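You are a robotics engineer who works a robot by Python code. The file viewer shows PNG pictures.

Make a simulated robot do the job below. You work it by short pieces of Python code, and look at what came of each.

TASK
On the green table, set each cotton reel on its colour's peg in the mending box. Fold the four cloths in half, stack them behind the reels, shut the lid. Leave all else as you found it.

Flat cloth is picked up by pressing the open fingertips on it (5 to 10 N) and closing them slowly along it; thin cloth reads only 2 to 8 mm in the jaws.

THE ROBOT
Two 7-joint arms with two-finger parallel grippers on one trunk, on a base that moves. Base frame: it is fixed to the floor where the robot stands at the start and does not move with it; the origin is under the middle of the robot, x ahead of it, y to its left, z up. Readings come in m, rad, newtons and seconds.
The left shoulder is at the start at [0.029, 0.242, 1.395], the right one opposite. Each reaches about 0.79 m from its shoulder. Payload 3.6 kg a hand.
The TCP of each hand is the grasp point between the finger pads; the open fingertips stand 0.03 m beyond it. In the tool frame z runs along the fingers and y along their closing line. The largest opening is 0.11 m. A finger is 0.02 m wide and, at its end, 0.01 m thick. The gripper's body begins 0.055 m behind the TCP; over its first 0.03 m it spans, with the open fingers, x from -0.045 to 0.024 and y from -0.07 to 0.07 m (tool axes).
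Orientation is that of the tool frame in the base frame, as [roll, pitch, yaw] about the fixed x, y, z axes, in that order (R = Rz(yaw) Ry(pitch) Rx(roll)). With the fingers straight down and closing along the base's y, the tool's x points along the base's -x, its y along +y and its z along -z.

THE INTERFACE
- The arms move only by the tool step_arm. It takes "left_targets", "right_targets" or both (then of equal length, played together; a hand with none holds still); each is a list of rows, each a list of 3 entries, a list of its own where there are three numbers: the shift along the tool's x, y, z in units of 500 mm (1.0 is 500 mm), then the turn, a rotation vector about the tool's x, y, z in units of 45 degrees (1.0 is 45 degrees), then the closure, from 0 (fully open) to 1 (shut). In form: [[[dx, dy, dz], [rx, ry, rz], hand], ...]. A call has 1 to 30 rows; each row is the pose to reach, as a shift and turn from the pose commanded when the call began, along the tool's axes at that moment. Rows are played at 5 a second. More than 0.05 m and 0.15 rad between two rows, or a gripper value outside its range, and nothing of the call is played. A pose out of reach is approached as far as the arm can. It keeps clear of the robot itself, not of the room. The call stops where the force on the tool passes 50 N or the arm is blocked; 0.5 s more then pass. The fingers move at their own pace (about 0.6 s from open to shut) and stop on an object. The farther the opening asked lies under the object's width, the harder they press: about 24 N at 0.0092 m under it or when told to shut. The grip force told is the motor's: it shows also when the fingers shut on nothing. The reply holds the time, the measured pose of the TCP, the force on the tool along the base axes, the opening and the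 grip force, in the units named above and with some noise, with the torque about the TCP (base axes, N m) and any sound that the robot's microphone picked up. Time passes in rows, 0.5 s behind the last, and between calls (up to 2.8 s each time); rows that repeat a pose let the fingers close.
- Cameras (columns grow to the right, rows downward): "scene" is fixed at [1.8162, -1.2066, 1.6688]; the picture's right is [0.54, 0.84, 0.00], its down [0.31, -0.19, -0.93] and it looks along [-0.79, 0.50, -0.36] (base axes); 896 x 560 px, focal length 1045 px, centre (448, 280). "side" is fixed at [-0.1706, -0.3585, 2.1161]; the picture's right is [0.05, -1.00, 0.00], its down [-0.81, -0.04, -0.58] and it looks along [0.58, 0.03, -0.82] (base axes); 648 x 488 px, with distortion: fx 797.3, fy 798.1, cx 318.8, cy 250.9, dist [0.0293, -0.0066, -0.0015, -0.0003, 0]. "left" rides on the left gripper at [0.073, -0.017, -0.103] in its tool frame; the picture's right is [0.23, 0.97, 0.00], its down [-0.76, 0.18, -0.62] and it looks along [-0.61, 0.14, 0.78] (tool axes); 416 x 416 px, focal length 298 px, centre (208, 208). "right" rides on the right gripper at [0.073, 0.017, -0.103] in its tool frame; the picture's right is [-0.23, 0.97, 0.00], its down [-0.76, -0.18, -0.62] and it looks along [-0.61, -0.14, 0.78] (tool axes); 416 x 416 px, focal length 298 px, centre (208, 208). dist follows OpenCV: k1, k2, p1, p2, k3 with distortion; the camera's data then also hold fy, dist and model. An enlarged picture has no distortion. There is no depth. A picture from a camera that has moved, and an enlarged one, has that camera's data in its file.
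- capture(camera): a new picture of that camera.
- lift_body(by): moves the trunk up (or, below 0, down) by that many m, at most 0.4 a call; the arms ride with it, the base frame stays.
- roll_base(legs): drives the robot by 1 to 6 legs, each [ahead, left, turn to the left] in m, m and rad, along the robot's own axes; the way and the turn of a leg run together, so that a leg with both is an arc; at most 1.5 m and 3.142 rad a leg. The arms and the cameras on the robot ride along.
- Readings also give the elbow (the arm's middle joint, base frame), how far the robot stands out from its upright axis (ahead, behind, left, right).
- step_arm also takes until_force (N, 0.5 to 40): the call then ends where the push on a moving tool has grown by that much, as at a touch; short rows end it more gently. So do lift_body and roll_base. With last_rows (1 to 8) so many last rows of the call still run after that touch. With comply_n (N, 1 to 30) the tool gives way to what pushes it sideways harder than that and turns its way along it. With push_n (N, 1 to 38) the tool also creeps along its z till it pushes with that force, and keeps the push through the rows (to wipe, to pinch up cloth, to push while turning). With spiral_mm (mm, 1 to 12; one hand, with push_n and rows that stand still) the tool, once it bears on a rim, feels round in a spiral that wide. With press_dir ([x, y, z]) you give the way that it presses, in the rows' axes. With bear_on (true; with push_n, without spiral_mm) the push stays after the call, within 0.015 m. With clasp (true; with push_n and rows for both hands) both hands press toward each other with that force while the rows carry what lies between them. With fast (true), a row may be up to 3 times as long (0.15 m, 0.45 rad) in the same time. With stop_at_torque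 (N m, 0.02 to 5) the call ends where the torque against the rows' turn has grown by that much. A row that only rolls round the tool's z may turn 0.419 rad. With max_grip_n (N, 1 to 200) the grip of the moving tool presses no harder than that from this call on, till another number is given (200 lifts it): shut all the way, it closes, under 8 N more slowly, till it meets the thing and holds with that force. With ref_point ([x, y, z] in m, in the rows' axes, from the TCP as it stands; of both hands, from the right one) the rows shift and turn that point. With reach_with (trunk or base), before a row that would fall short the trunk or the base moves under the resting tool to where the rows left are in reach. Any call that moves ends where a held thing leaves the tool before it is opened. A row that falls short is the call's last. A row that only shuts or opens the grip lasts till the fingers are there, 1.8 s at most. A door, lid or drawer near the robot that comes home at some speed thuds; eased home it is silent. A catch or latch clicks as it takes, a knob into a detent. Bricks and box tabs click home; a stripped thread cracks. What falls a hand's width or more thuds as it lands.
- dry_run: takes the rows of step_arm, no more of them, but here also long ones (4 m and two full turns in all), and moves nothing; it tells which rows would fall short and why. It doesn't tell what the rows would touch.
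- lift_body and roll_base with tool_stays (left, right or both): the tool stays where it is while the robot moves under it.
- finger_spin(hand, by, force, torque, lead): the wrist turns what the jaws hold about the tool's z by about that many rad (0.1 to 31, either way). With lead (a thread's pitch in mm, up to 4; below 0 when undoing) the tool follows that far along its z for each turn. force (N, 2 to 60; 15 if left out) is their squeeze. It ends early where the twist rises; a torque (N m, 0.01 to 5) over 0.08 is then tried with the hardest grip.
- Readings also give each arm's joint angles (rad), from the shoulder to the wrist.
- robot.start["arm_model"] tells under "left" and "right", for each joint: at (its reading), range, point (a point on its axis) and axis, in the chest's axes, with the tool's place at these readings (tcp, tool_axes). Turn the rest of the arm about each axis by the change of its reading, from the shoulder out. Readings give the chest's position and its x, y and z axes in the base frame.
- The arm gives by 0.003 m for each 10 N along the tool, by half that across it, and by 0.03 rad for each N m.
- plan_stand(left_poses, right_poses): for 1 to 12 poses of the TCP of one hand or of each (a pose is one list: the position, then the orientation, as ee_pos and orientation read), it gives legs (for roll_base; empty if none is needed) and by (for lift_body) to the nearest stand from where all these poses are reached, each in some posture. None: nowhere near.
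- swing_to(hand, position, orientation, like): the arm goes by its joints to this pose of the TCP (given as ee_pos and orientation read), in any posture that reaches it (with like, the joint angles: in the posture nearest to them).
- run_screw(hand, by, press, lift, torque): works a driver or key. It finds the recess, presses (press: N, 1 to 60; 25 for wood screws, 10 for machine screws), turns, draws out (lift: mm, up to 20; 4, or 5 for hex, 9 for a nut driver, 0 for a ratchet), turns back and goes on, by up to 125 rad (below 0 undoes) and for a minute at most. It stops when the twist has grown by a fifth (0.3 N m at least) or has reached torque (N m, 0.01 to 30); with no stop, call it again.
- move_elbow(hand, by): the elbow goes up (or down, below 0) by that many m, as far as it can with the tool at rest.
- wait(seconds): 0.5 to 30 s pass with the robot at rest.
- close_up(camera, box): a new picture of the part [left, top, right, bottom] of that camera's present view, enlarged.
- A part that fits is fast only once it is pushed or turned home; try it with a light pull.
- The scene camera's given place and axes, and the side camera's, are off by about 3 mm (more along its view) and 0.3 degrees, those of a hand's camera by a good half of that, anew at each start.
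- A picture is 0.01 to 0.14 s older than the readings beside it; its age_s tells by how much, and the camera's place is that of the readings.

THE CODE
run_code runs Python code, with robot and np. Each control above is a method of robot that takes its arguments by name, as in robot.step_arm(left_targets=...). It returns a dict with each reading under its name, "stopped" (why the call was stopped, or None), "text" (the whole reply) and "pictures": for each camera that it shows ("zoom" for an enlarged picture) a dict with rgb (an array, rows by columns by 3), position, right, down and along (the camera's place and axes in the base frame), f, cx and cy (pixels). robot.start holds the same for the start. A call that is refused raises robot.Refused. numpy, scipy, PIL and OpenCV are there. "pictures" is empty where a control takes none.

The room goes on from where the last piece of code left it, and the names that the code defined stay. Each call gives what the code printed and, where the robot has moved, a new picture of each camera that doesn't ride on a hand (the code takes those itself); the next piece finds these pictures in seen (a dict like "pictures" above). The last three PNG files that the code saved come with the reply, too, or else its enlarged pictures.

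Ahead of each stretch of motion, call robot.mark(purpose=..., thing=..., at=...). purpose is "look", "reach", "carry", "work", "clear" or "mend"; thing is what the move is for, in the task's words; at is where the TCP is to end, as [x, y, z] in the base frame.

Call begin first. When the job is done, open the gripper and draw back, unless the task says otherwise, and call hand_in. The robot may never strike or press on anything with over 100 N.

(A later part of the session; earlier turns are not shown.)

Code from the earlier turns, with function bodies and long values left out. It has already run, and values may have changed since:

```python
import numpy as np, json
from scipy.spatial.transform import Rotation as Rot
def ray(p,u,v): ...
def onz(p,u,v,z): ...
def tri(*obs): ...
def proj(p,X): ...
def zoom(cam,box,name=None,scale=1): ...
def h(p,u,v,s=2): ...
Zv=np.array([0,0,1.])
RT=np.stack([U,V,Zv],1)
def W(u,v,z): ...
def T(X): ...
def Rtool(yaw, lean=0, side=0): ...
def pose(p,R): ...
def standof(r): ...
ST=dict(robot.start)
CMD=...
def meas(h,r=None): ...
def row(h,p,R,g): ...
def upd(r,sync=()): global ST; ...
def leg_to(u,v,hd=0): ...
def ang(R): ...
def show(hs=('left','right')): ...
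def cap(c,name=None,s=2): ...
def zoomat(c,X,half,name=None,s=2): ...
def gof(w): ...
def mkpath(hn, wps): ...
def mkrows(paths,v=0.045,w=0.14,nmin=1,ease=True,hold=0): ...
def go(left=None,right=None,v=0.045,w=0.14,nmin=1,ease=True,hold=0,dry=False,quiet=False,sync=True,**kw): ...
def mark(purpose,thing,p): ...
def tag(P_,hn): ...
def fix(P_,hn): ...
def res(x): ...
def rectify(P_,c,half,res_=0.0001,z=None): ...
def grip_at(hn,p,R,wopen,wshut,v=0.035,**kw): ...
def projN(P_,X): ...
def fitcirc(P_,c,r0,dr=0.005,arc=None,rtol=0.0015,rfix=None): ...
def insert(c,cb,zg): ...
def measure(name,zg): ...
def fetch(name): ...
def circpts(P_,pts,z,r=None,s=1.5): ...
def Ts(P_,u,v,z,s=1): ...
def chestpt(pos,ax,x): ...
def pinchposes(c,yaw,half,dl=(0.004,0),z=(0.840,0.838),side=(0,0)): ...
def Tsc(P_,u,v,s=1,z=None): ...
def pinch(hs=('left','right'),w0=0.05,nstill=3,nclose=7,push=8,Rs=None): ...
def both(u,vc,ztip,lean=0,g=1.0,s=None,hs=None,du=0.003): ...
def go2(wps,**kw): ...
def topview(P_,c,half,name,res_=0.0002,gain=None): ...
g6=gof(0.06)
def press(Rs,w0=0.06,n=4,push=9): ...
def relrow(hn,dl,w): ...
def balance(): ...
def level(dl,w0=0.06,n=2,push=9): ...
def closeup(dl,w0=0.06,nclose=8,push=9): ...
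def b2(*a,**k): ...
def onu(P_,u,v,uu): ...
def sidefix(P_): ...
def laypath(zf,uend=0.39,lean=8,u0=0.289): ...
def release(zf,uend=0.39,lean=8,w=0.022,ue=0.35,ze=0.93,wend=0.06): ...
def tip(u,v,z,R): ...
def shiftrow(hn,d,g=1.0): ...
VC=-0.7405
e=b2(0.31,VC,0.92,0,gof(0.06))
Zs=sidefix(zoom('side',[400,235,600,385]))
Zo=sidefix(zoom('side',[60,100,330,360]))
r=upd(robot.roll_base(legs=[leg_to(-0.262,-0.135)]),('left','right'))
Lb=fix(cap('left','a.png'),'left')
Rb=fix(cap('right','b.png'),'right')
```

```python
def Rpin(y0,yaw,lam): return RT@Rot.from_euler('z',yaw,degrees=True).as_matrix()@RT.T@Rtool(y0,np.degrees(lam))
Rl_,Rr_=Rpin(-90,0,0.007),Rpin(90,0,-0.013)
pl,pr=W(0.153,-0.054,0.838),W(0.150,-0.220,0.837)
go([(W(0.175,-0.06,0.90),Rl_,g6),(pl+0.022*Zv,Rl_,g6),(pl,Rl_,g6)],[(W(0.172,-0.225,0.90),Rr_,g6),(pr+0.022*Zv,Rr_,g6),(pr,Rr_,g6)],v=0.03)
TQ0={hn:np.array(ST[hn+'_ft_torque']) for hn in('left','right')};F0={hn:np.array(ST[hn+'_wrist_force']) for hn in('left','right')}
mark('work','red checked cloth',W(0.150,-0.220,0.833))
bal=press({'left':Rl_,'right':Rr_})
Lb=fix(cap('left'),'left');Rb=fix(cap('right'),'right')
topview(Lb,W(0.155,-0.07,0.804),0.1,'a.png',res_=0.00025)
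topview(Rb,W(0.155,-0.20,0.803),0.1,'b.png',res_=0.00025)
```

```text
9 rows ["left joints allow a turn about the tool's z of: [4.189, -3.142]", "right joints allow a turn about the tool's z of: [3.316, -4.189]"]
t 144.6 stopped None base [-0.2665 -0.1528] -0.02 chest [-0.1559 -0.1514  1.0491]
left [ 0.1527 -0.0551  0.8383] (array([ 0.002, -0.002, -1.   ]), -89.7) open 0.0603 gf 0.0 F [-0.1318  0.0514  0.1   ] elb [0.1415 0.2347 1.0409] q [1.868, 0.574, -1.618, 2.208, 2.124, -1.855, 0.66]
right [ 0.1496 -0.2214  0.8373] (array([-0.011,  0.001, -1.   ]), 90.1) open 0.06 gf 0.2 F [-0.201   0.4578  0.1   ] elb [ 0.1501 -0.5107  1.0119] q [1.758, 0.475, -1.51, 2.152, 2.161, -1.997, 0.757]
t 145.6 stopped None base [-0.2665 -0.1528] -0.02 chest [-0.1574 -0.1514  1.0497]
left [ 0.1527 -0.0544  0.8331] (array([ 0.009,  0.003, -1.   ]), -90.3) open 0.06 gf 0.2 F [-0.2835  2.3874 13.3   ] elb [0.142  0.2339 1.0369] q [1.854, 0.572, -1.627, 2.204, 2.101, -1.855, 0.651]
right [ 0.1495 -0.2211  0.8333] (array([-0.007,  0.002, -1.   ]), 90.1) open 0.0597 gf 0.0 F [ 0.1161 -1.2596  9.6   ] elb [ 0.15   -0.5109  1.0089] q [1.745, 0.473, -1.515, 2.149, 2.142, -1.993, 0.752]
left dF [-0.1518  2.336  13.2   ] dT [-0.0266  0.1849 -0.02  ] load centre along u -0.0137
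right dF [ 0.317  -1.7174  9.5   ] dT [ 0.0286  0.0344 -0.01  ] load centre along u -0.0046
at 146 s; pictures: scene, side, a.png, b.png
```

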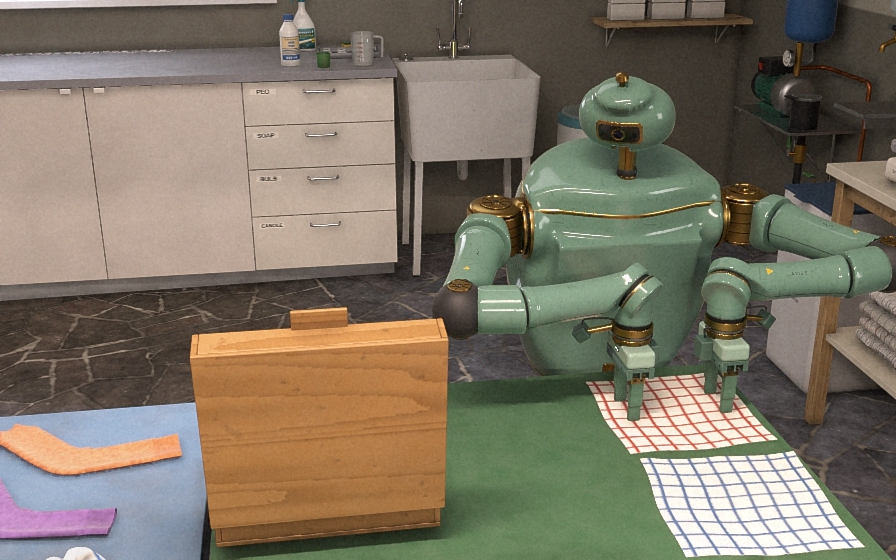

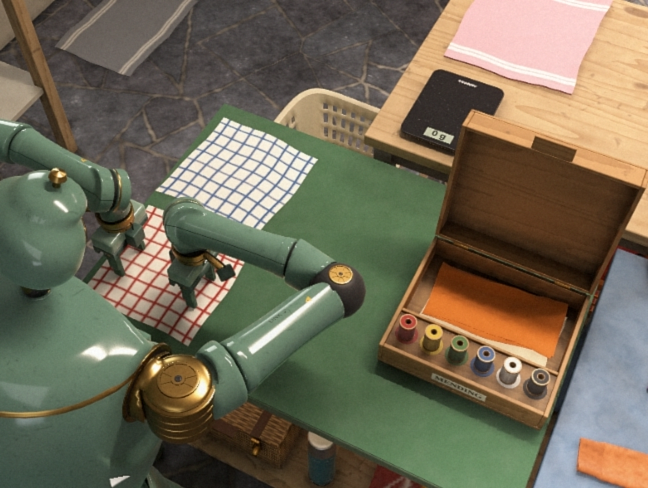

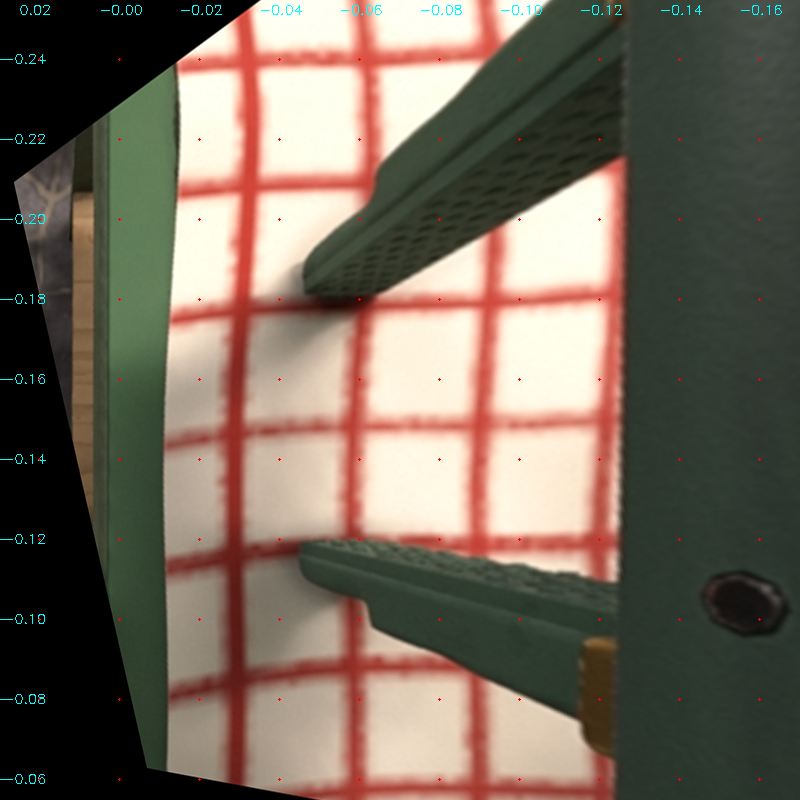

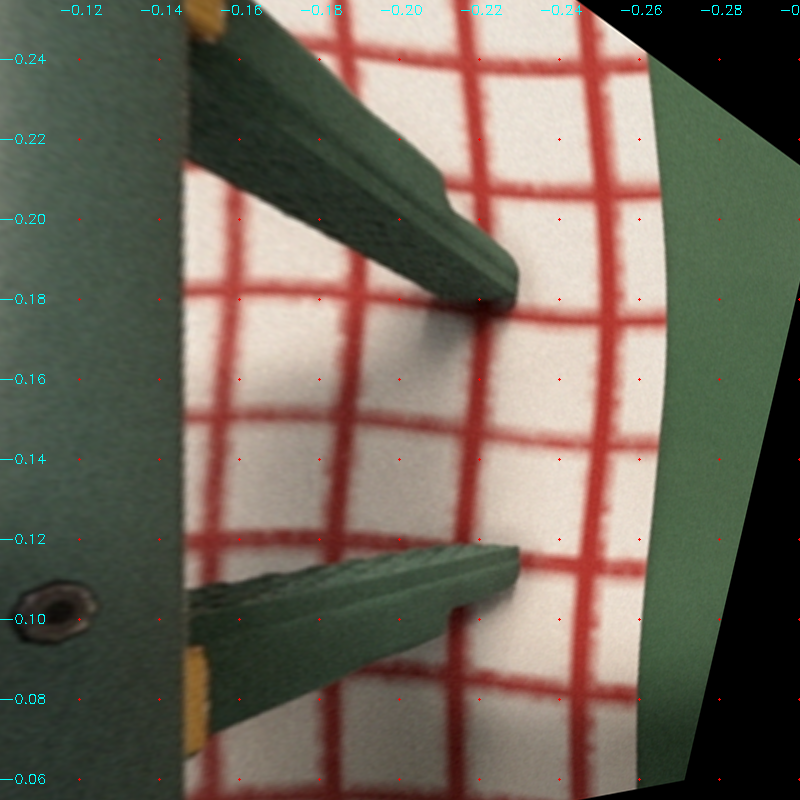

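```python
closeup({'left':-0.006,'right':-0.002})
cap('left','a.png');cap('right','b.png');Zq=zoom('scene',[570,330,800,470],'c.png',1.3)
```

```text
t 153.8 stopped None base [-0.2664 -0.1527] -0.02 chest [-0.1563 -0.1516  1.0491]
left [ 0.1523 -0.0548  0.8333] (array([ 0.01 , -0.002, -1.   ]), -90.3) open 0.0072 gf 2.8 F [-0.8576 -1.0317  9.1   ] elb [0.1415 0.2348 1.037 ] q [1.854, 0.576, -1.625, 2.211, 2.098, -1.852, 0.651]
right [ 0.1509 -0.221   0.8333] (array([-0.011,  0.   , -1.   ]), 89.7) open 0.0087 gf 3.6 F [ 3.5911 -0.717   8.4   ] elb [ 0.1505 -0.5094  1.0101] q [1.751, 0.469, -1.517, 2.143, 2.147, -1.991, 0.757]
at 154 s; pictures: scene, side, a.png, b.png, c.png
```

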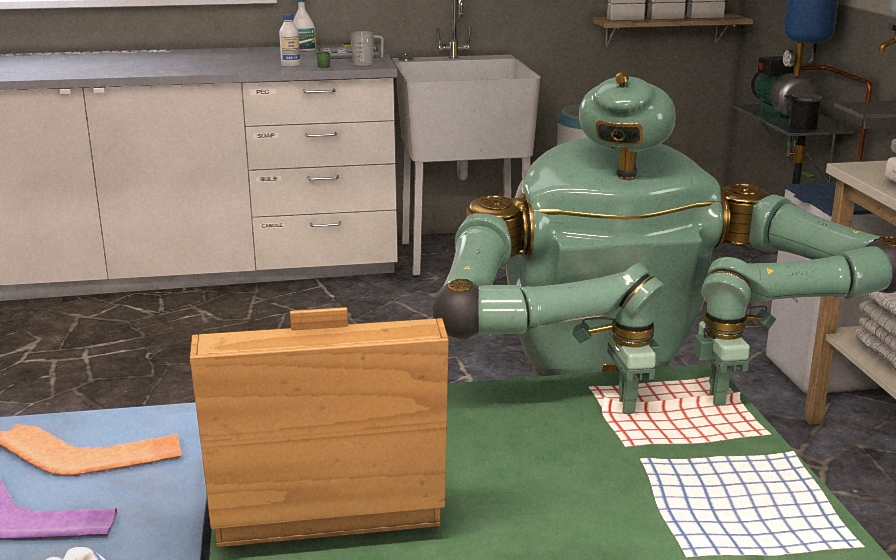

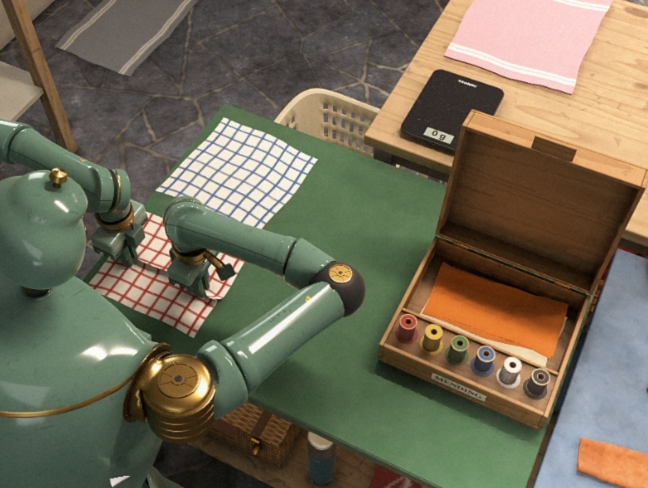

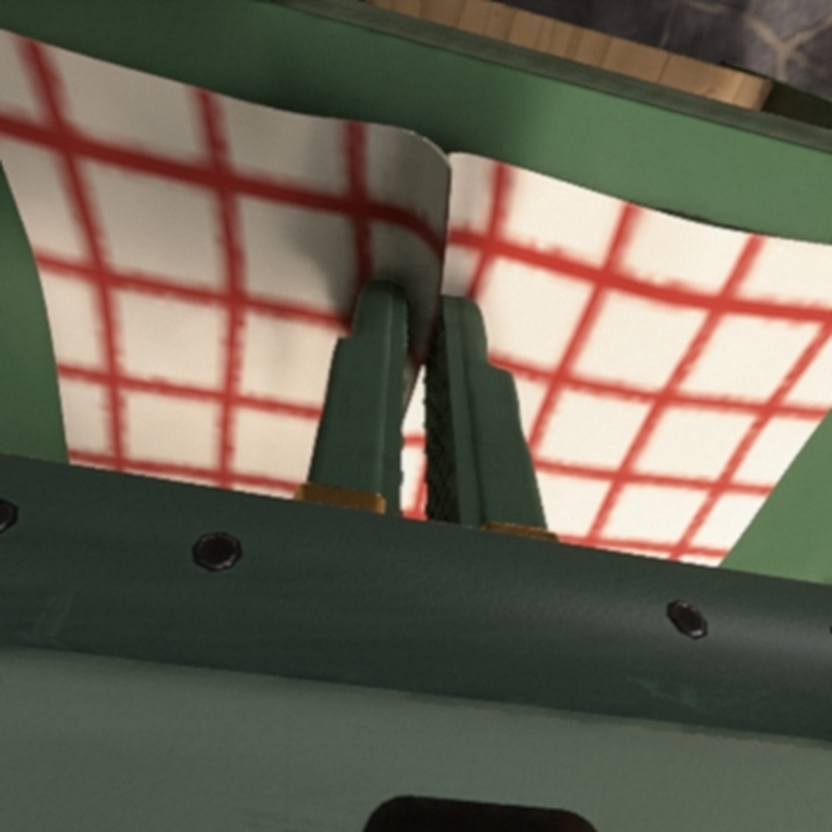

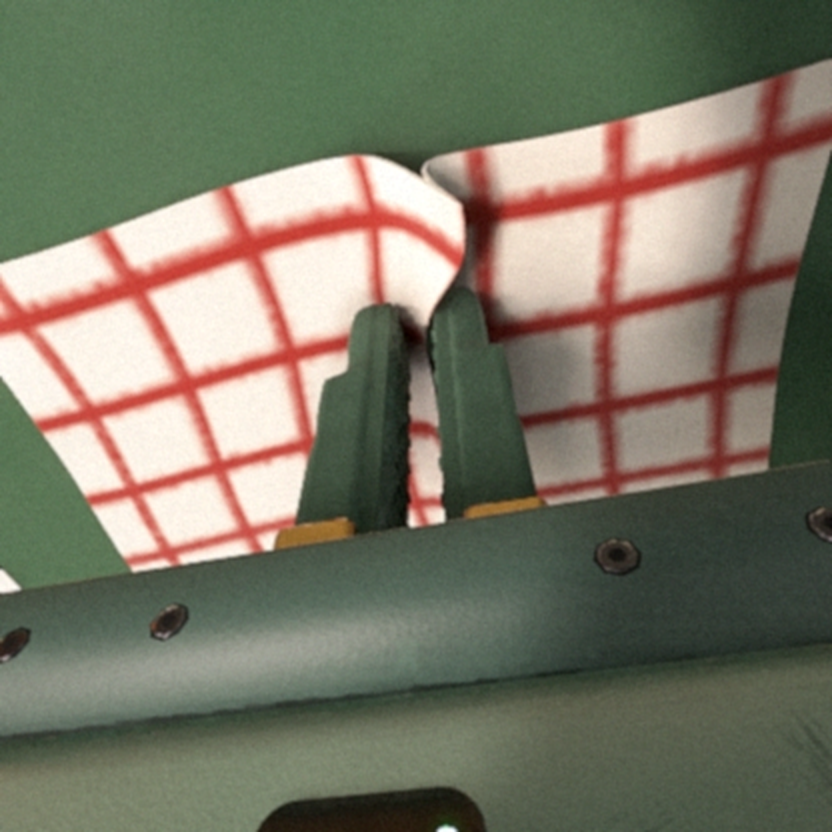

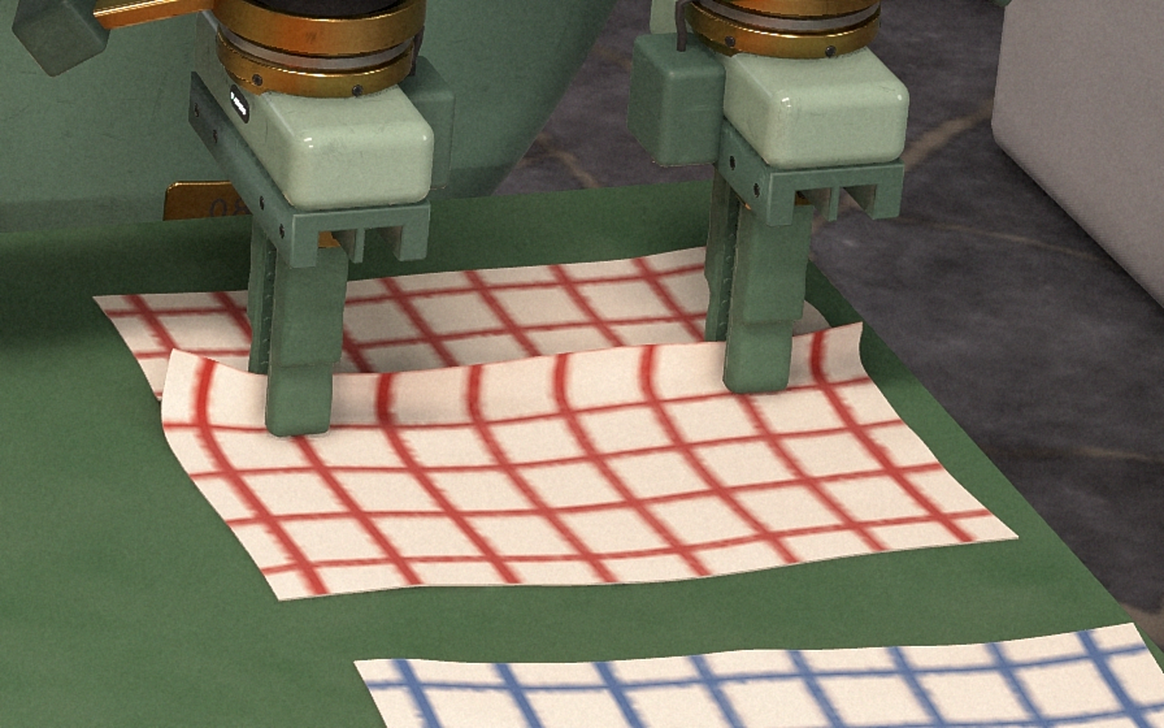

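```python
def liftcloth(wps):
    paths={'left':mkpath('left',[w_[0] for w_ in wps]),'right':mkpath('right',[w_[1] for w_ in wps])}
    rows=mkrows(paths,v=0.024)
    for hn in paths:
        rows[hn+'_targets']=[shiftrow(hn,0.003*Zv),shiftrow(hn,0.004*Zv)]+rows[hn+'_targets']
    print(robot.dry_run(**rows)['text'])
    r=upd(robot.step_arm(**rows),('left','right'))
    print([l for l in r['text'].split('\n') if not l.startswith(('clock','left_','right_','trunk travel','robot x','stands out','chest '))]);show()
HS=0.0825
mark('work','red checked cloth',W(0.283,-0.262,1.03))
liftcloth([b2(0.156,-0.138,0.855),b2(0.18,-0.142,0.925),b2(0.225,-0.158,0.982),b2(0.28,-0.18,1.003)])
cap('left','a.png');cap('right','b.png');Zq=zoom('scene',[570,290,830,450],'c.png',1.3)
```

```text
every row is in reach
["left joints allow a turn about the tool's z of: [4.189, -3.142]", "right joints allow a turn about the tool's z of: [3.316, -4.363]", 'stopped in row 4 (left hand): the held thing left the tool; the commanded pose is now the measured one']
t 155.1 stopped stopped in row 4 (left hand): the held thing left the tool; the commanded pose is now the measured one base [-0.2665 -0.1527] -0.02 chest [-0.1557 -0.1514  1.0489]
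left [ 0.155  -0.0546  0.8611] (array([-0.001, -0.   , -1.   ]), -89.9) open 0.002 gf 20.2 F [-0.3663 -0.1608 -0.3   ] elb [0.1417 0.2348 1.059 ] q [1.934, 0.576, -1.606, 2.199, 2.206, -1.868, 0.653]
right [ 0.1524 -0.2208  0.8604] (array([-0.009, -0.002, -1.   ]), 90.2) open 0.002 gf 14.2 F [-0.0402  0.0916 -0.1   ] elb [ 0.1526 -0.5093  1.033 ] q [1.831, 0.469, -1.503, 2.143, 2.236, -2.0, 0.757]
at 155 s; pictures: scene, side, a.png, b.png, c.png
```

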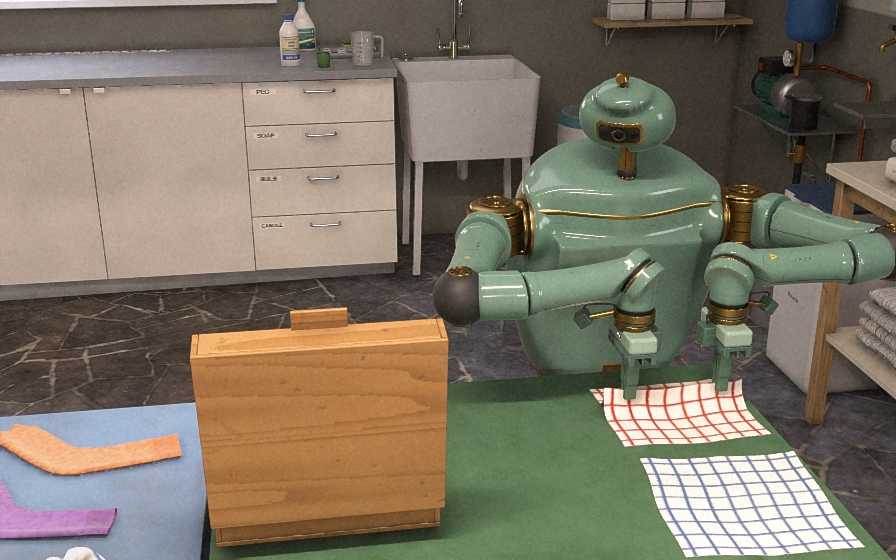

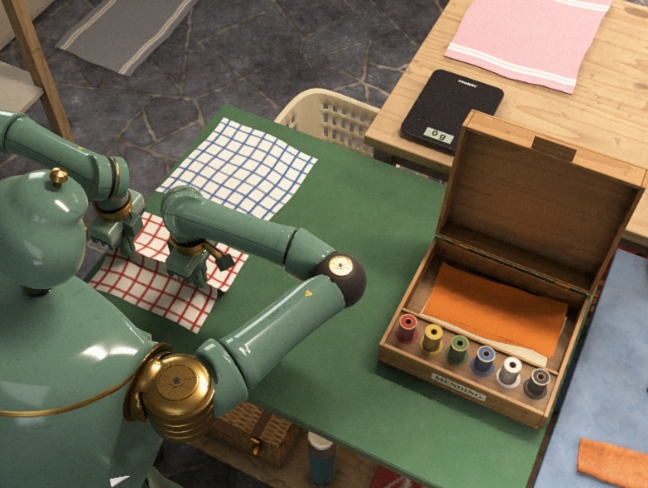

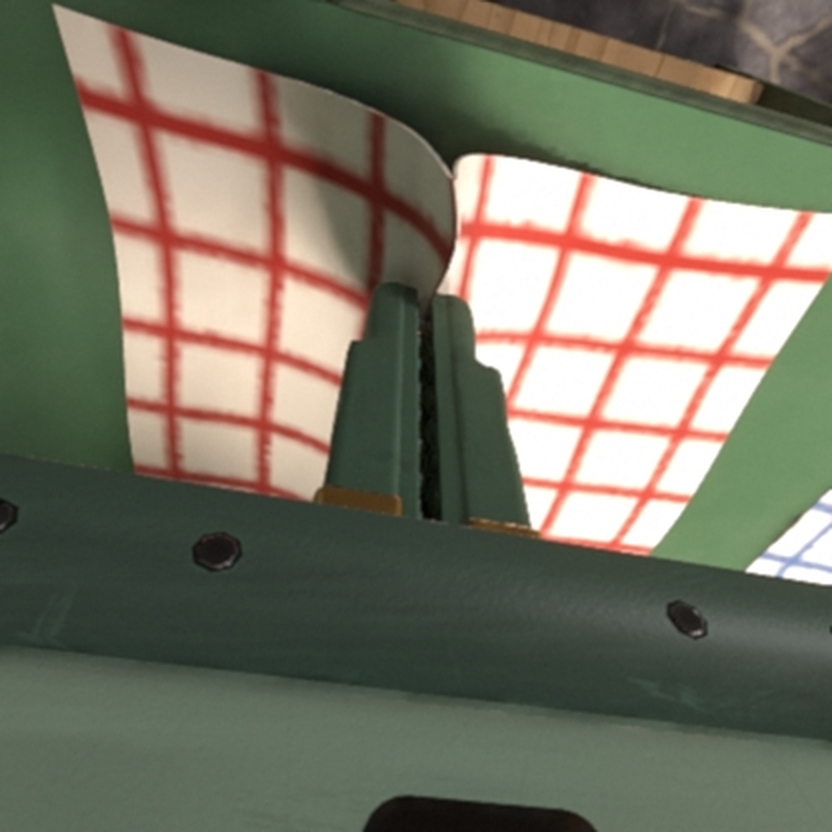

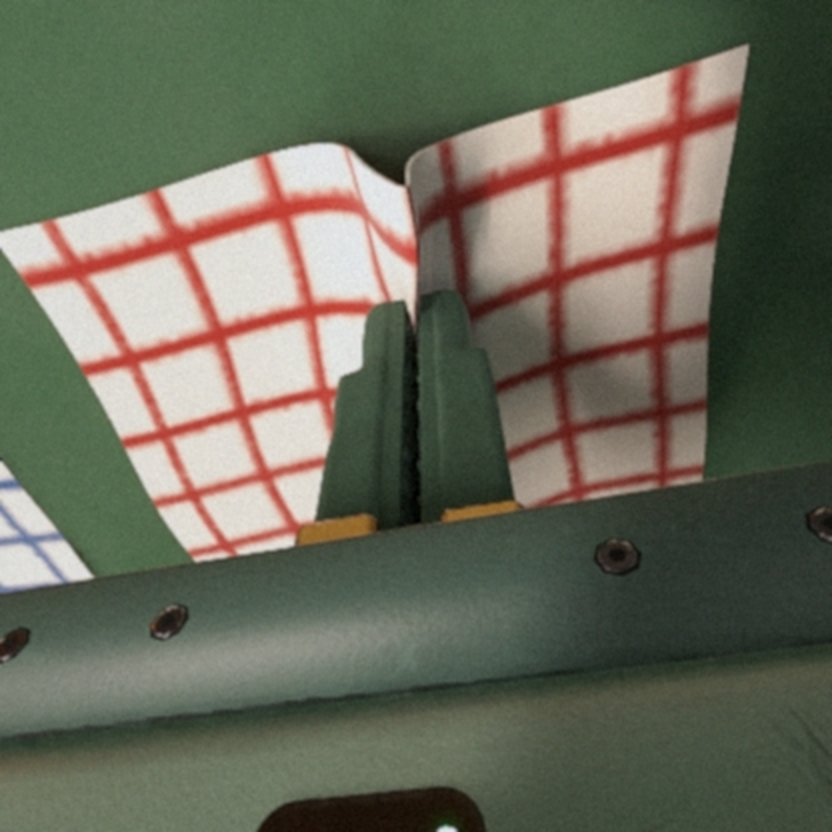

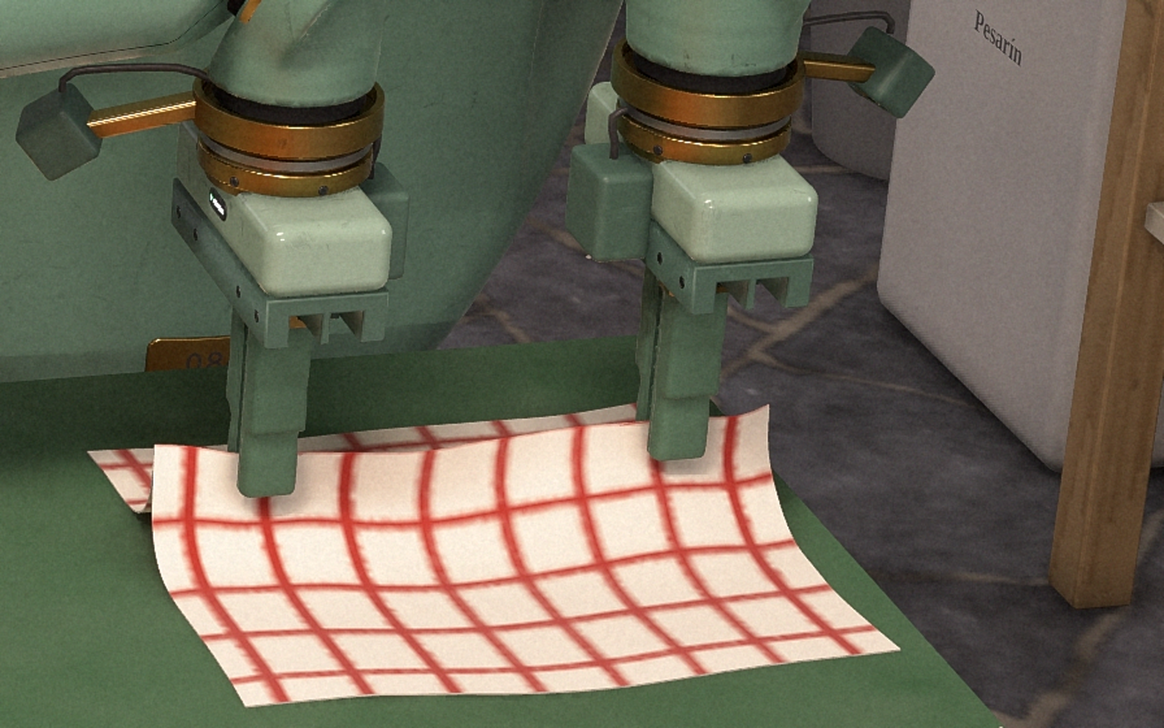

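```python
go2([b2(0.18,-0.142,0.925),b2(0.225,-0.158,0.982),b2(0.28,-0.18,1.003)],v=0.026)
cap('left','a.png');cap('right','b.png');Zq=zoom('scene',[570,290,830,450],'c.png',1.3)
```

```text
11 rows ["left joints allow a turn about the tool's z of: [3.84, -2.967]", "right joints allow a turn about the tool's z of: [3.142, -3.665]"]
t 157.9 stopped None base [-0.2665 -0.1527] -0.02 chest [-0.1552 -0.1515  1.0482]
left [ 0.281  -0.0974  1.0341] (array([-0.001, -0.   , -1.   ]), -89.9) open 0.002 gf 20.1 F [-0.2233  0.0112 -0.2   ] elb [0.1464 0.1516 1.1628] q [2.278, 0.295, -1.559, 1.429, 2.702, -2.176, 0.368]
right [ 0.2798 -0.2631  1.0334] (array([-0.002,  0.005, -1.   ]), 89.9) open 0.002 gf 14.6 F [ 0.3372  0.4757 -0.1   ] elb [ 0.1388 -0.5025  1.1399] q [2.199, 0.447, -1.447, 1.532, 2.723, -2.321, 0.426]
at 159 s; pictures: scene, side, a.png, b.png, c.png
```

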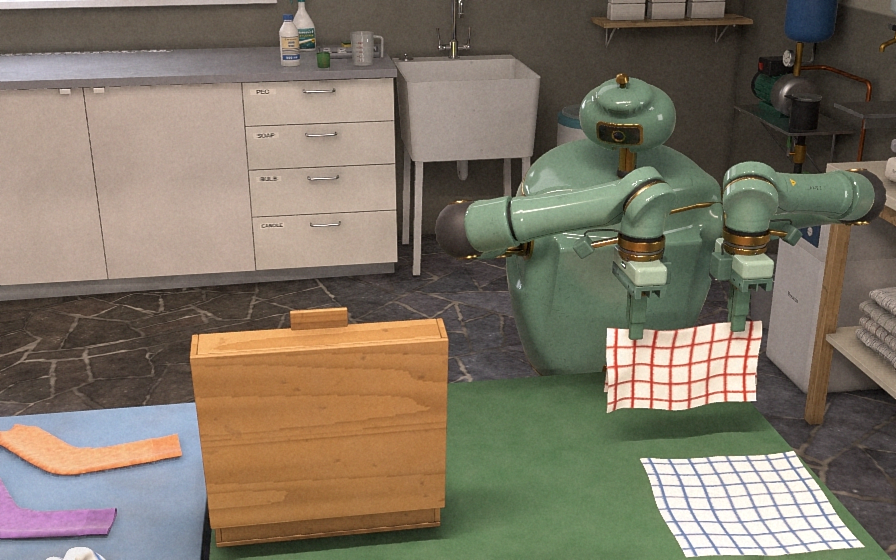

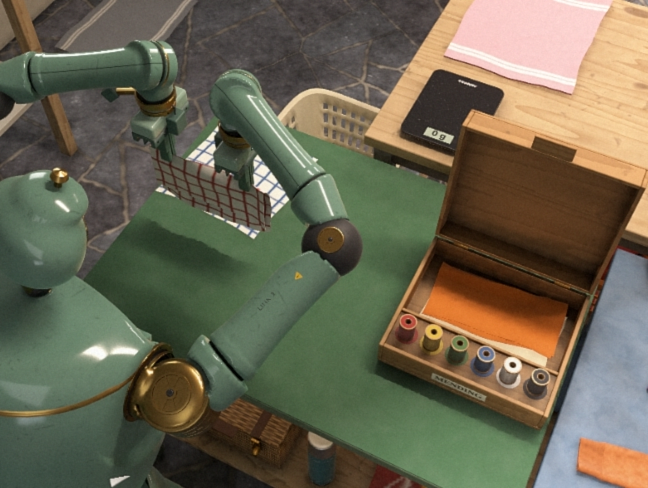

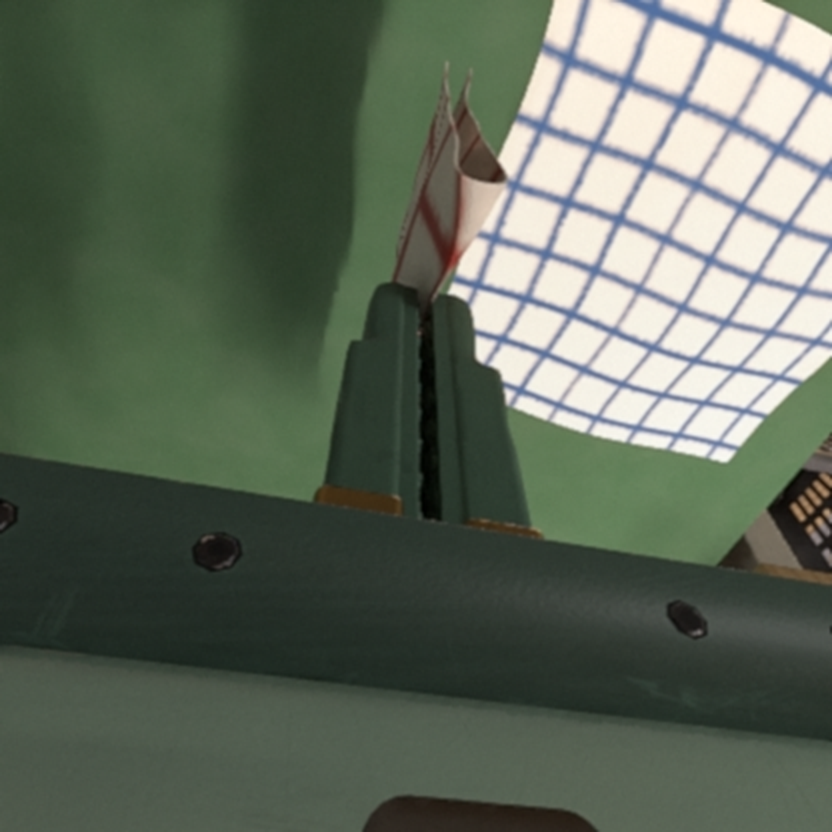

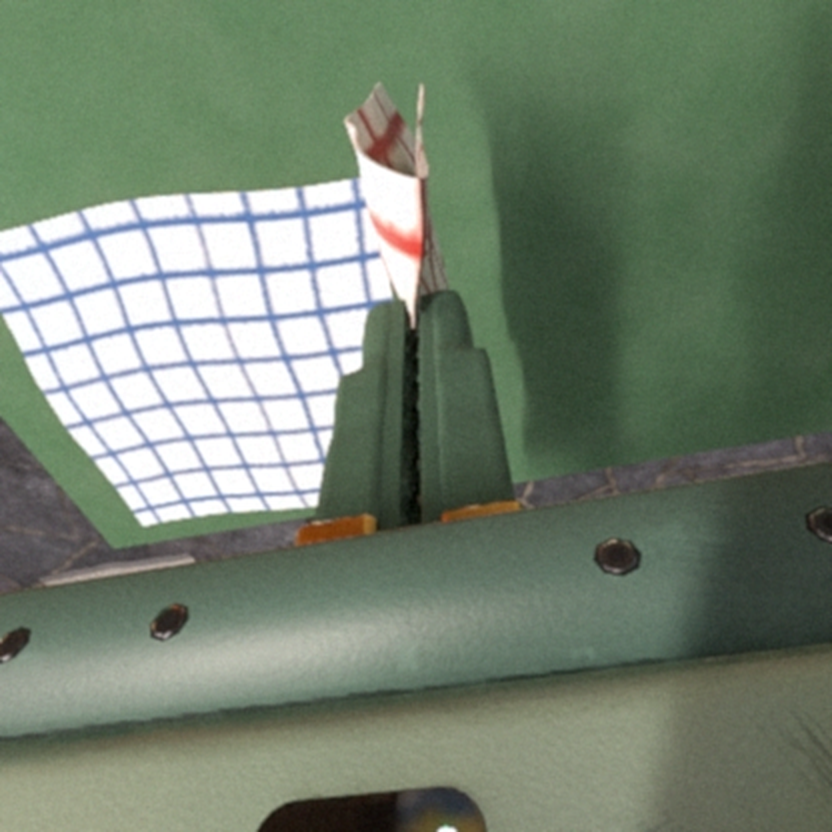

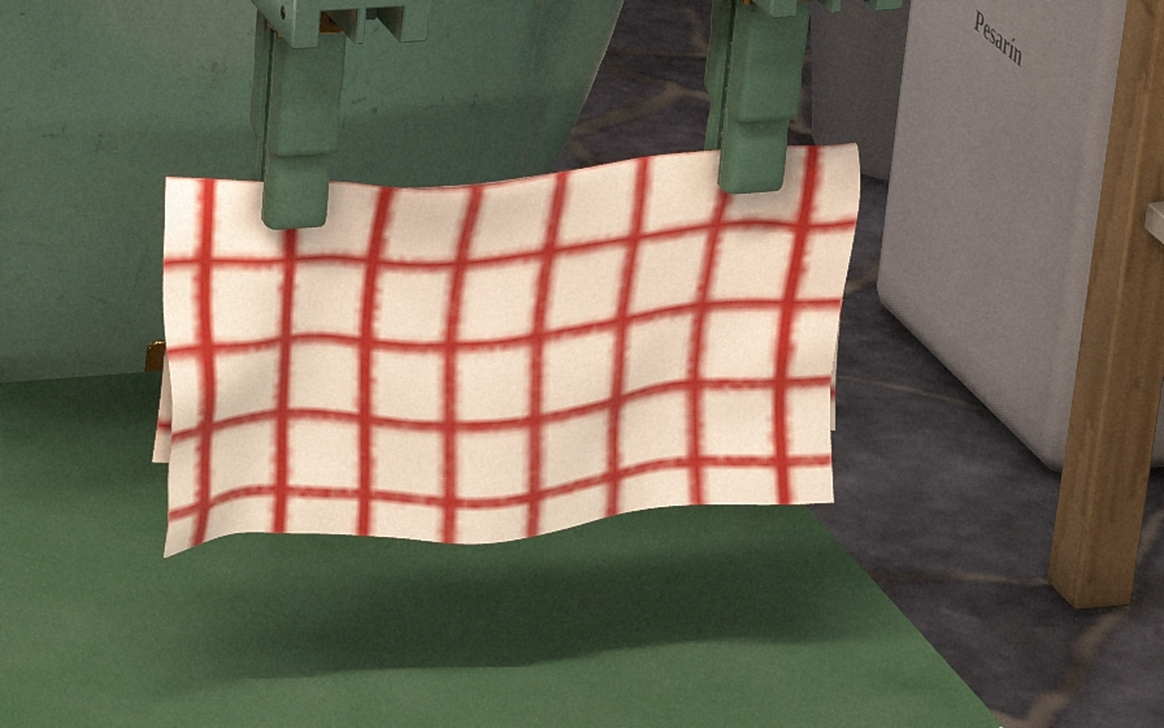

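```python
mark('carry','red checked cloth',W(0.39,-0.823,0.872))
r=upd(robot.roll_base(legs=[leg_to(-0.255,-0.712)]),('left','right'));print(r['text'].split('chest axes')[1]);show()
Lb=fix(cap('left','a.png'),'left');Rb=fix(cap('right','b.png'),'right');Zs=sidefix(zoom('side',[400,235,600,385],'c.png',1.8))
```

```text
: [[0.8794, -0.3706, -0.299], [0.3881, 0.9216, -0.0008], [0.2758, -0.1153, 0.9543]]
t 162.1 stopped None base [-0.2482 -0.6988] 1.07 chest [-0.1408 -0.6985  1.0479]
left [ 0.2944 -0.6359  1.0339] (array([-0.002, -0.002, -1.   ]), -88.8) open 0.002 gf 19.9 F [ 0.0112  0.2233 -0.2   ] elb [ 0.1546 -0.3898  1.163 ] q [2.278, 0.295, -1.559, 1.429, 2.702, -2.176, 0.368]
right [ 0.2962 -0.8017  1.0329] (array([-0.004,  0.005, -1.   ]), 91.0) open 0.002 gf 14.1 F [ 0.6008  0.3729 -0.3   ] elb [ 0.1604 -1.0445  1.14  ] q [2.197, 0.447, -1.447, 1.532, 2.721, -2.32, 0.426]
at 163 s; pictures: scene, side, a.png, b.png, c.png
```

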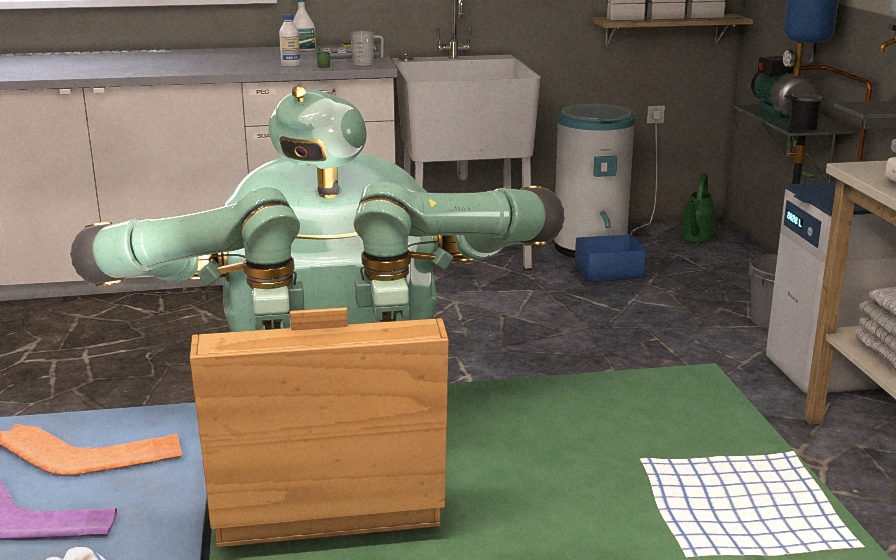

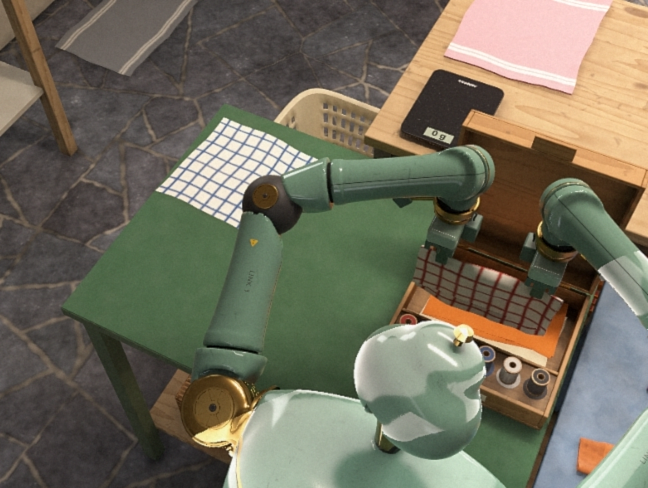

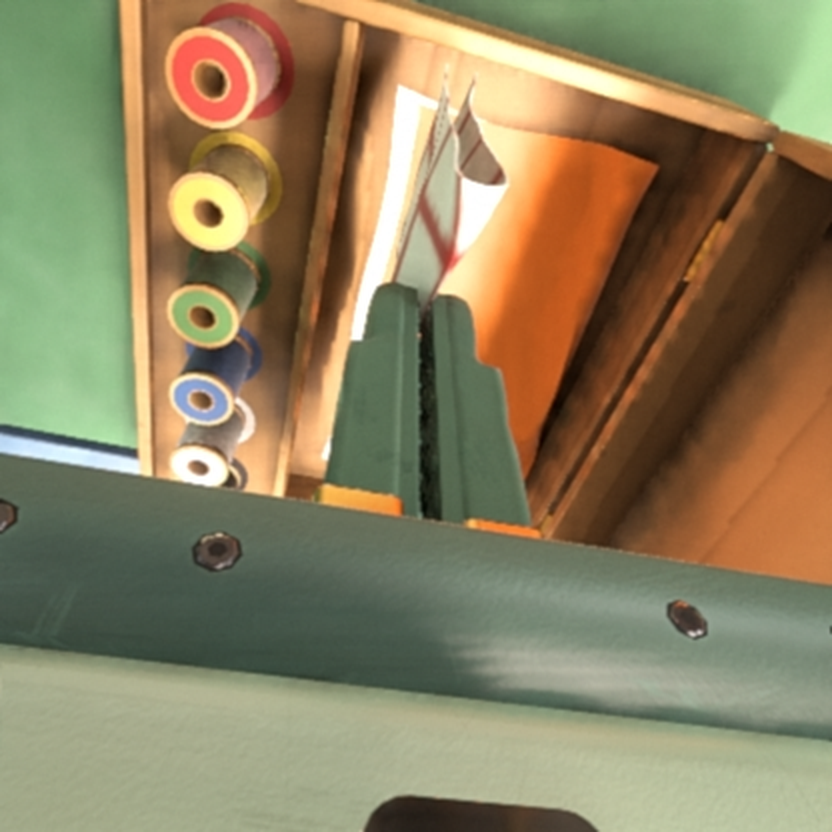

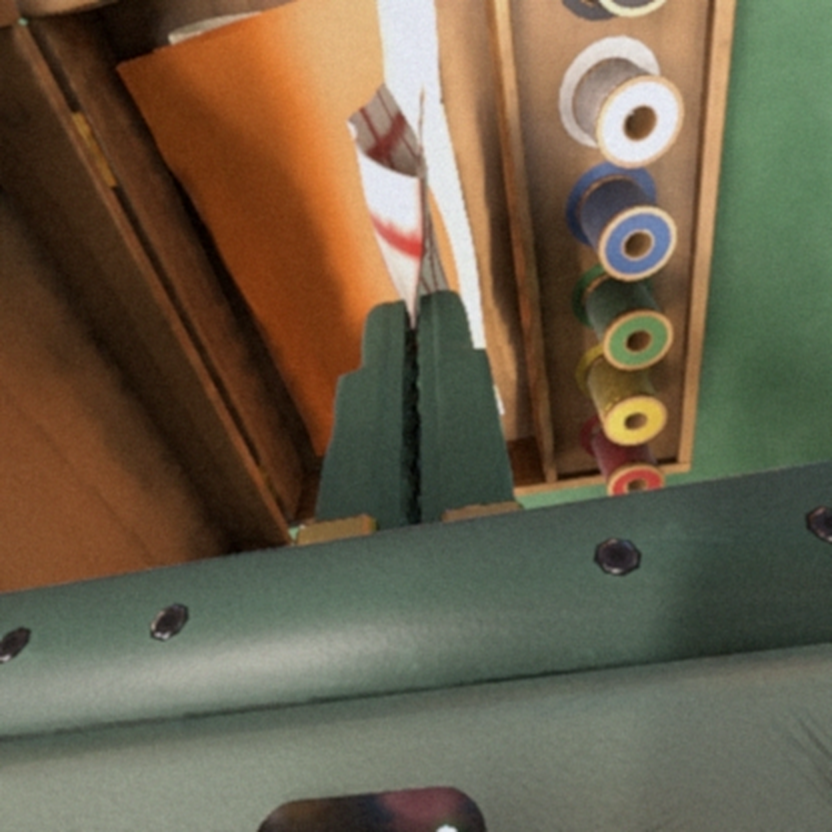

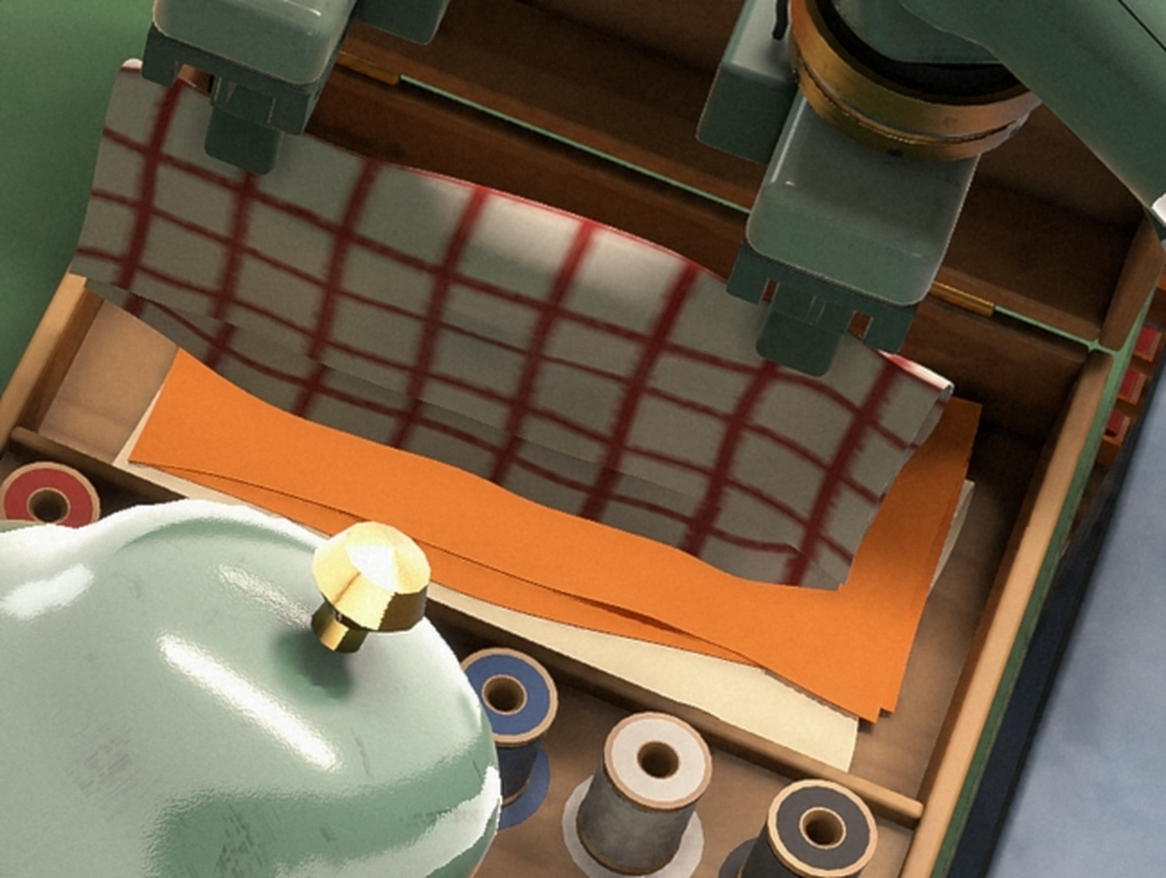

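```python
VC=-0.7425
def laypath(zf,uend=0.387,lean=8,u0=0.284):
    return [b2(u0+0.002,VC+0.003,zf+0.168,0),b2(u0-0.001,VC,zf+0.146,0),b2(u0+0.004,VC,zf+0.125,0),b2(u0+0.016,VC,zf+0.101,0),b2(0.331,VC,zf+0.067,-lean*0.4),b2(uend-0.023,VC,zf+0.038,-lean*0.8),b2(uend,VC,zf+0.022,-lean)]
go2(laypath(0.82),v=0.015)
cap('left','a.png');cap('right','b.png');Zs=zoom('side',[400,235,600,385],'c.png',1.8)
```

```text
16 rows ["left joints allow a turn about the tool's z of: [3.316, -3.316]", "right joints allow a turn about the tool's z of: [3.491, -3.316]"]
t 166.6 stopped None base [-0.2483 -0.6989] 1.01 chest [-0.1406 -0.6992  1.0471]
left [ 0.3913 -0.6608  0.8726] (array([-0.134,  0.002, -0.991]), -89.9) open 0.002 gf 19.9 F [-0.2635  0.1027  0.1   ] elb [ 0.1859 -0.4854  1.05  ] q [1.897, -0.012, -1.532, 0.757, 2.377, -2.119, -0.079]
right [ 0.3905 -0.8257  0.8714] (array([-0.135, -0.004, -0.991]), 90.1) open 0.002 gf 14.0 F [0.3663 0.1608 0.    ] elb [ 0.1886 -1.0016  1.028 ] q [1.81, 0.302, -1.368, 1.063, 2.335, -2.26, 0.019]
at 167 s; pictures: scene, side, a.png, b.png, c.png
```

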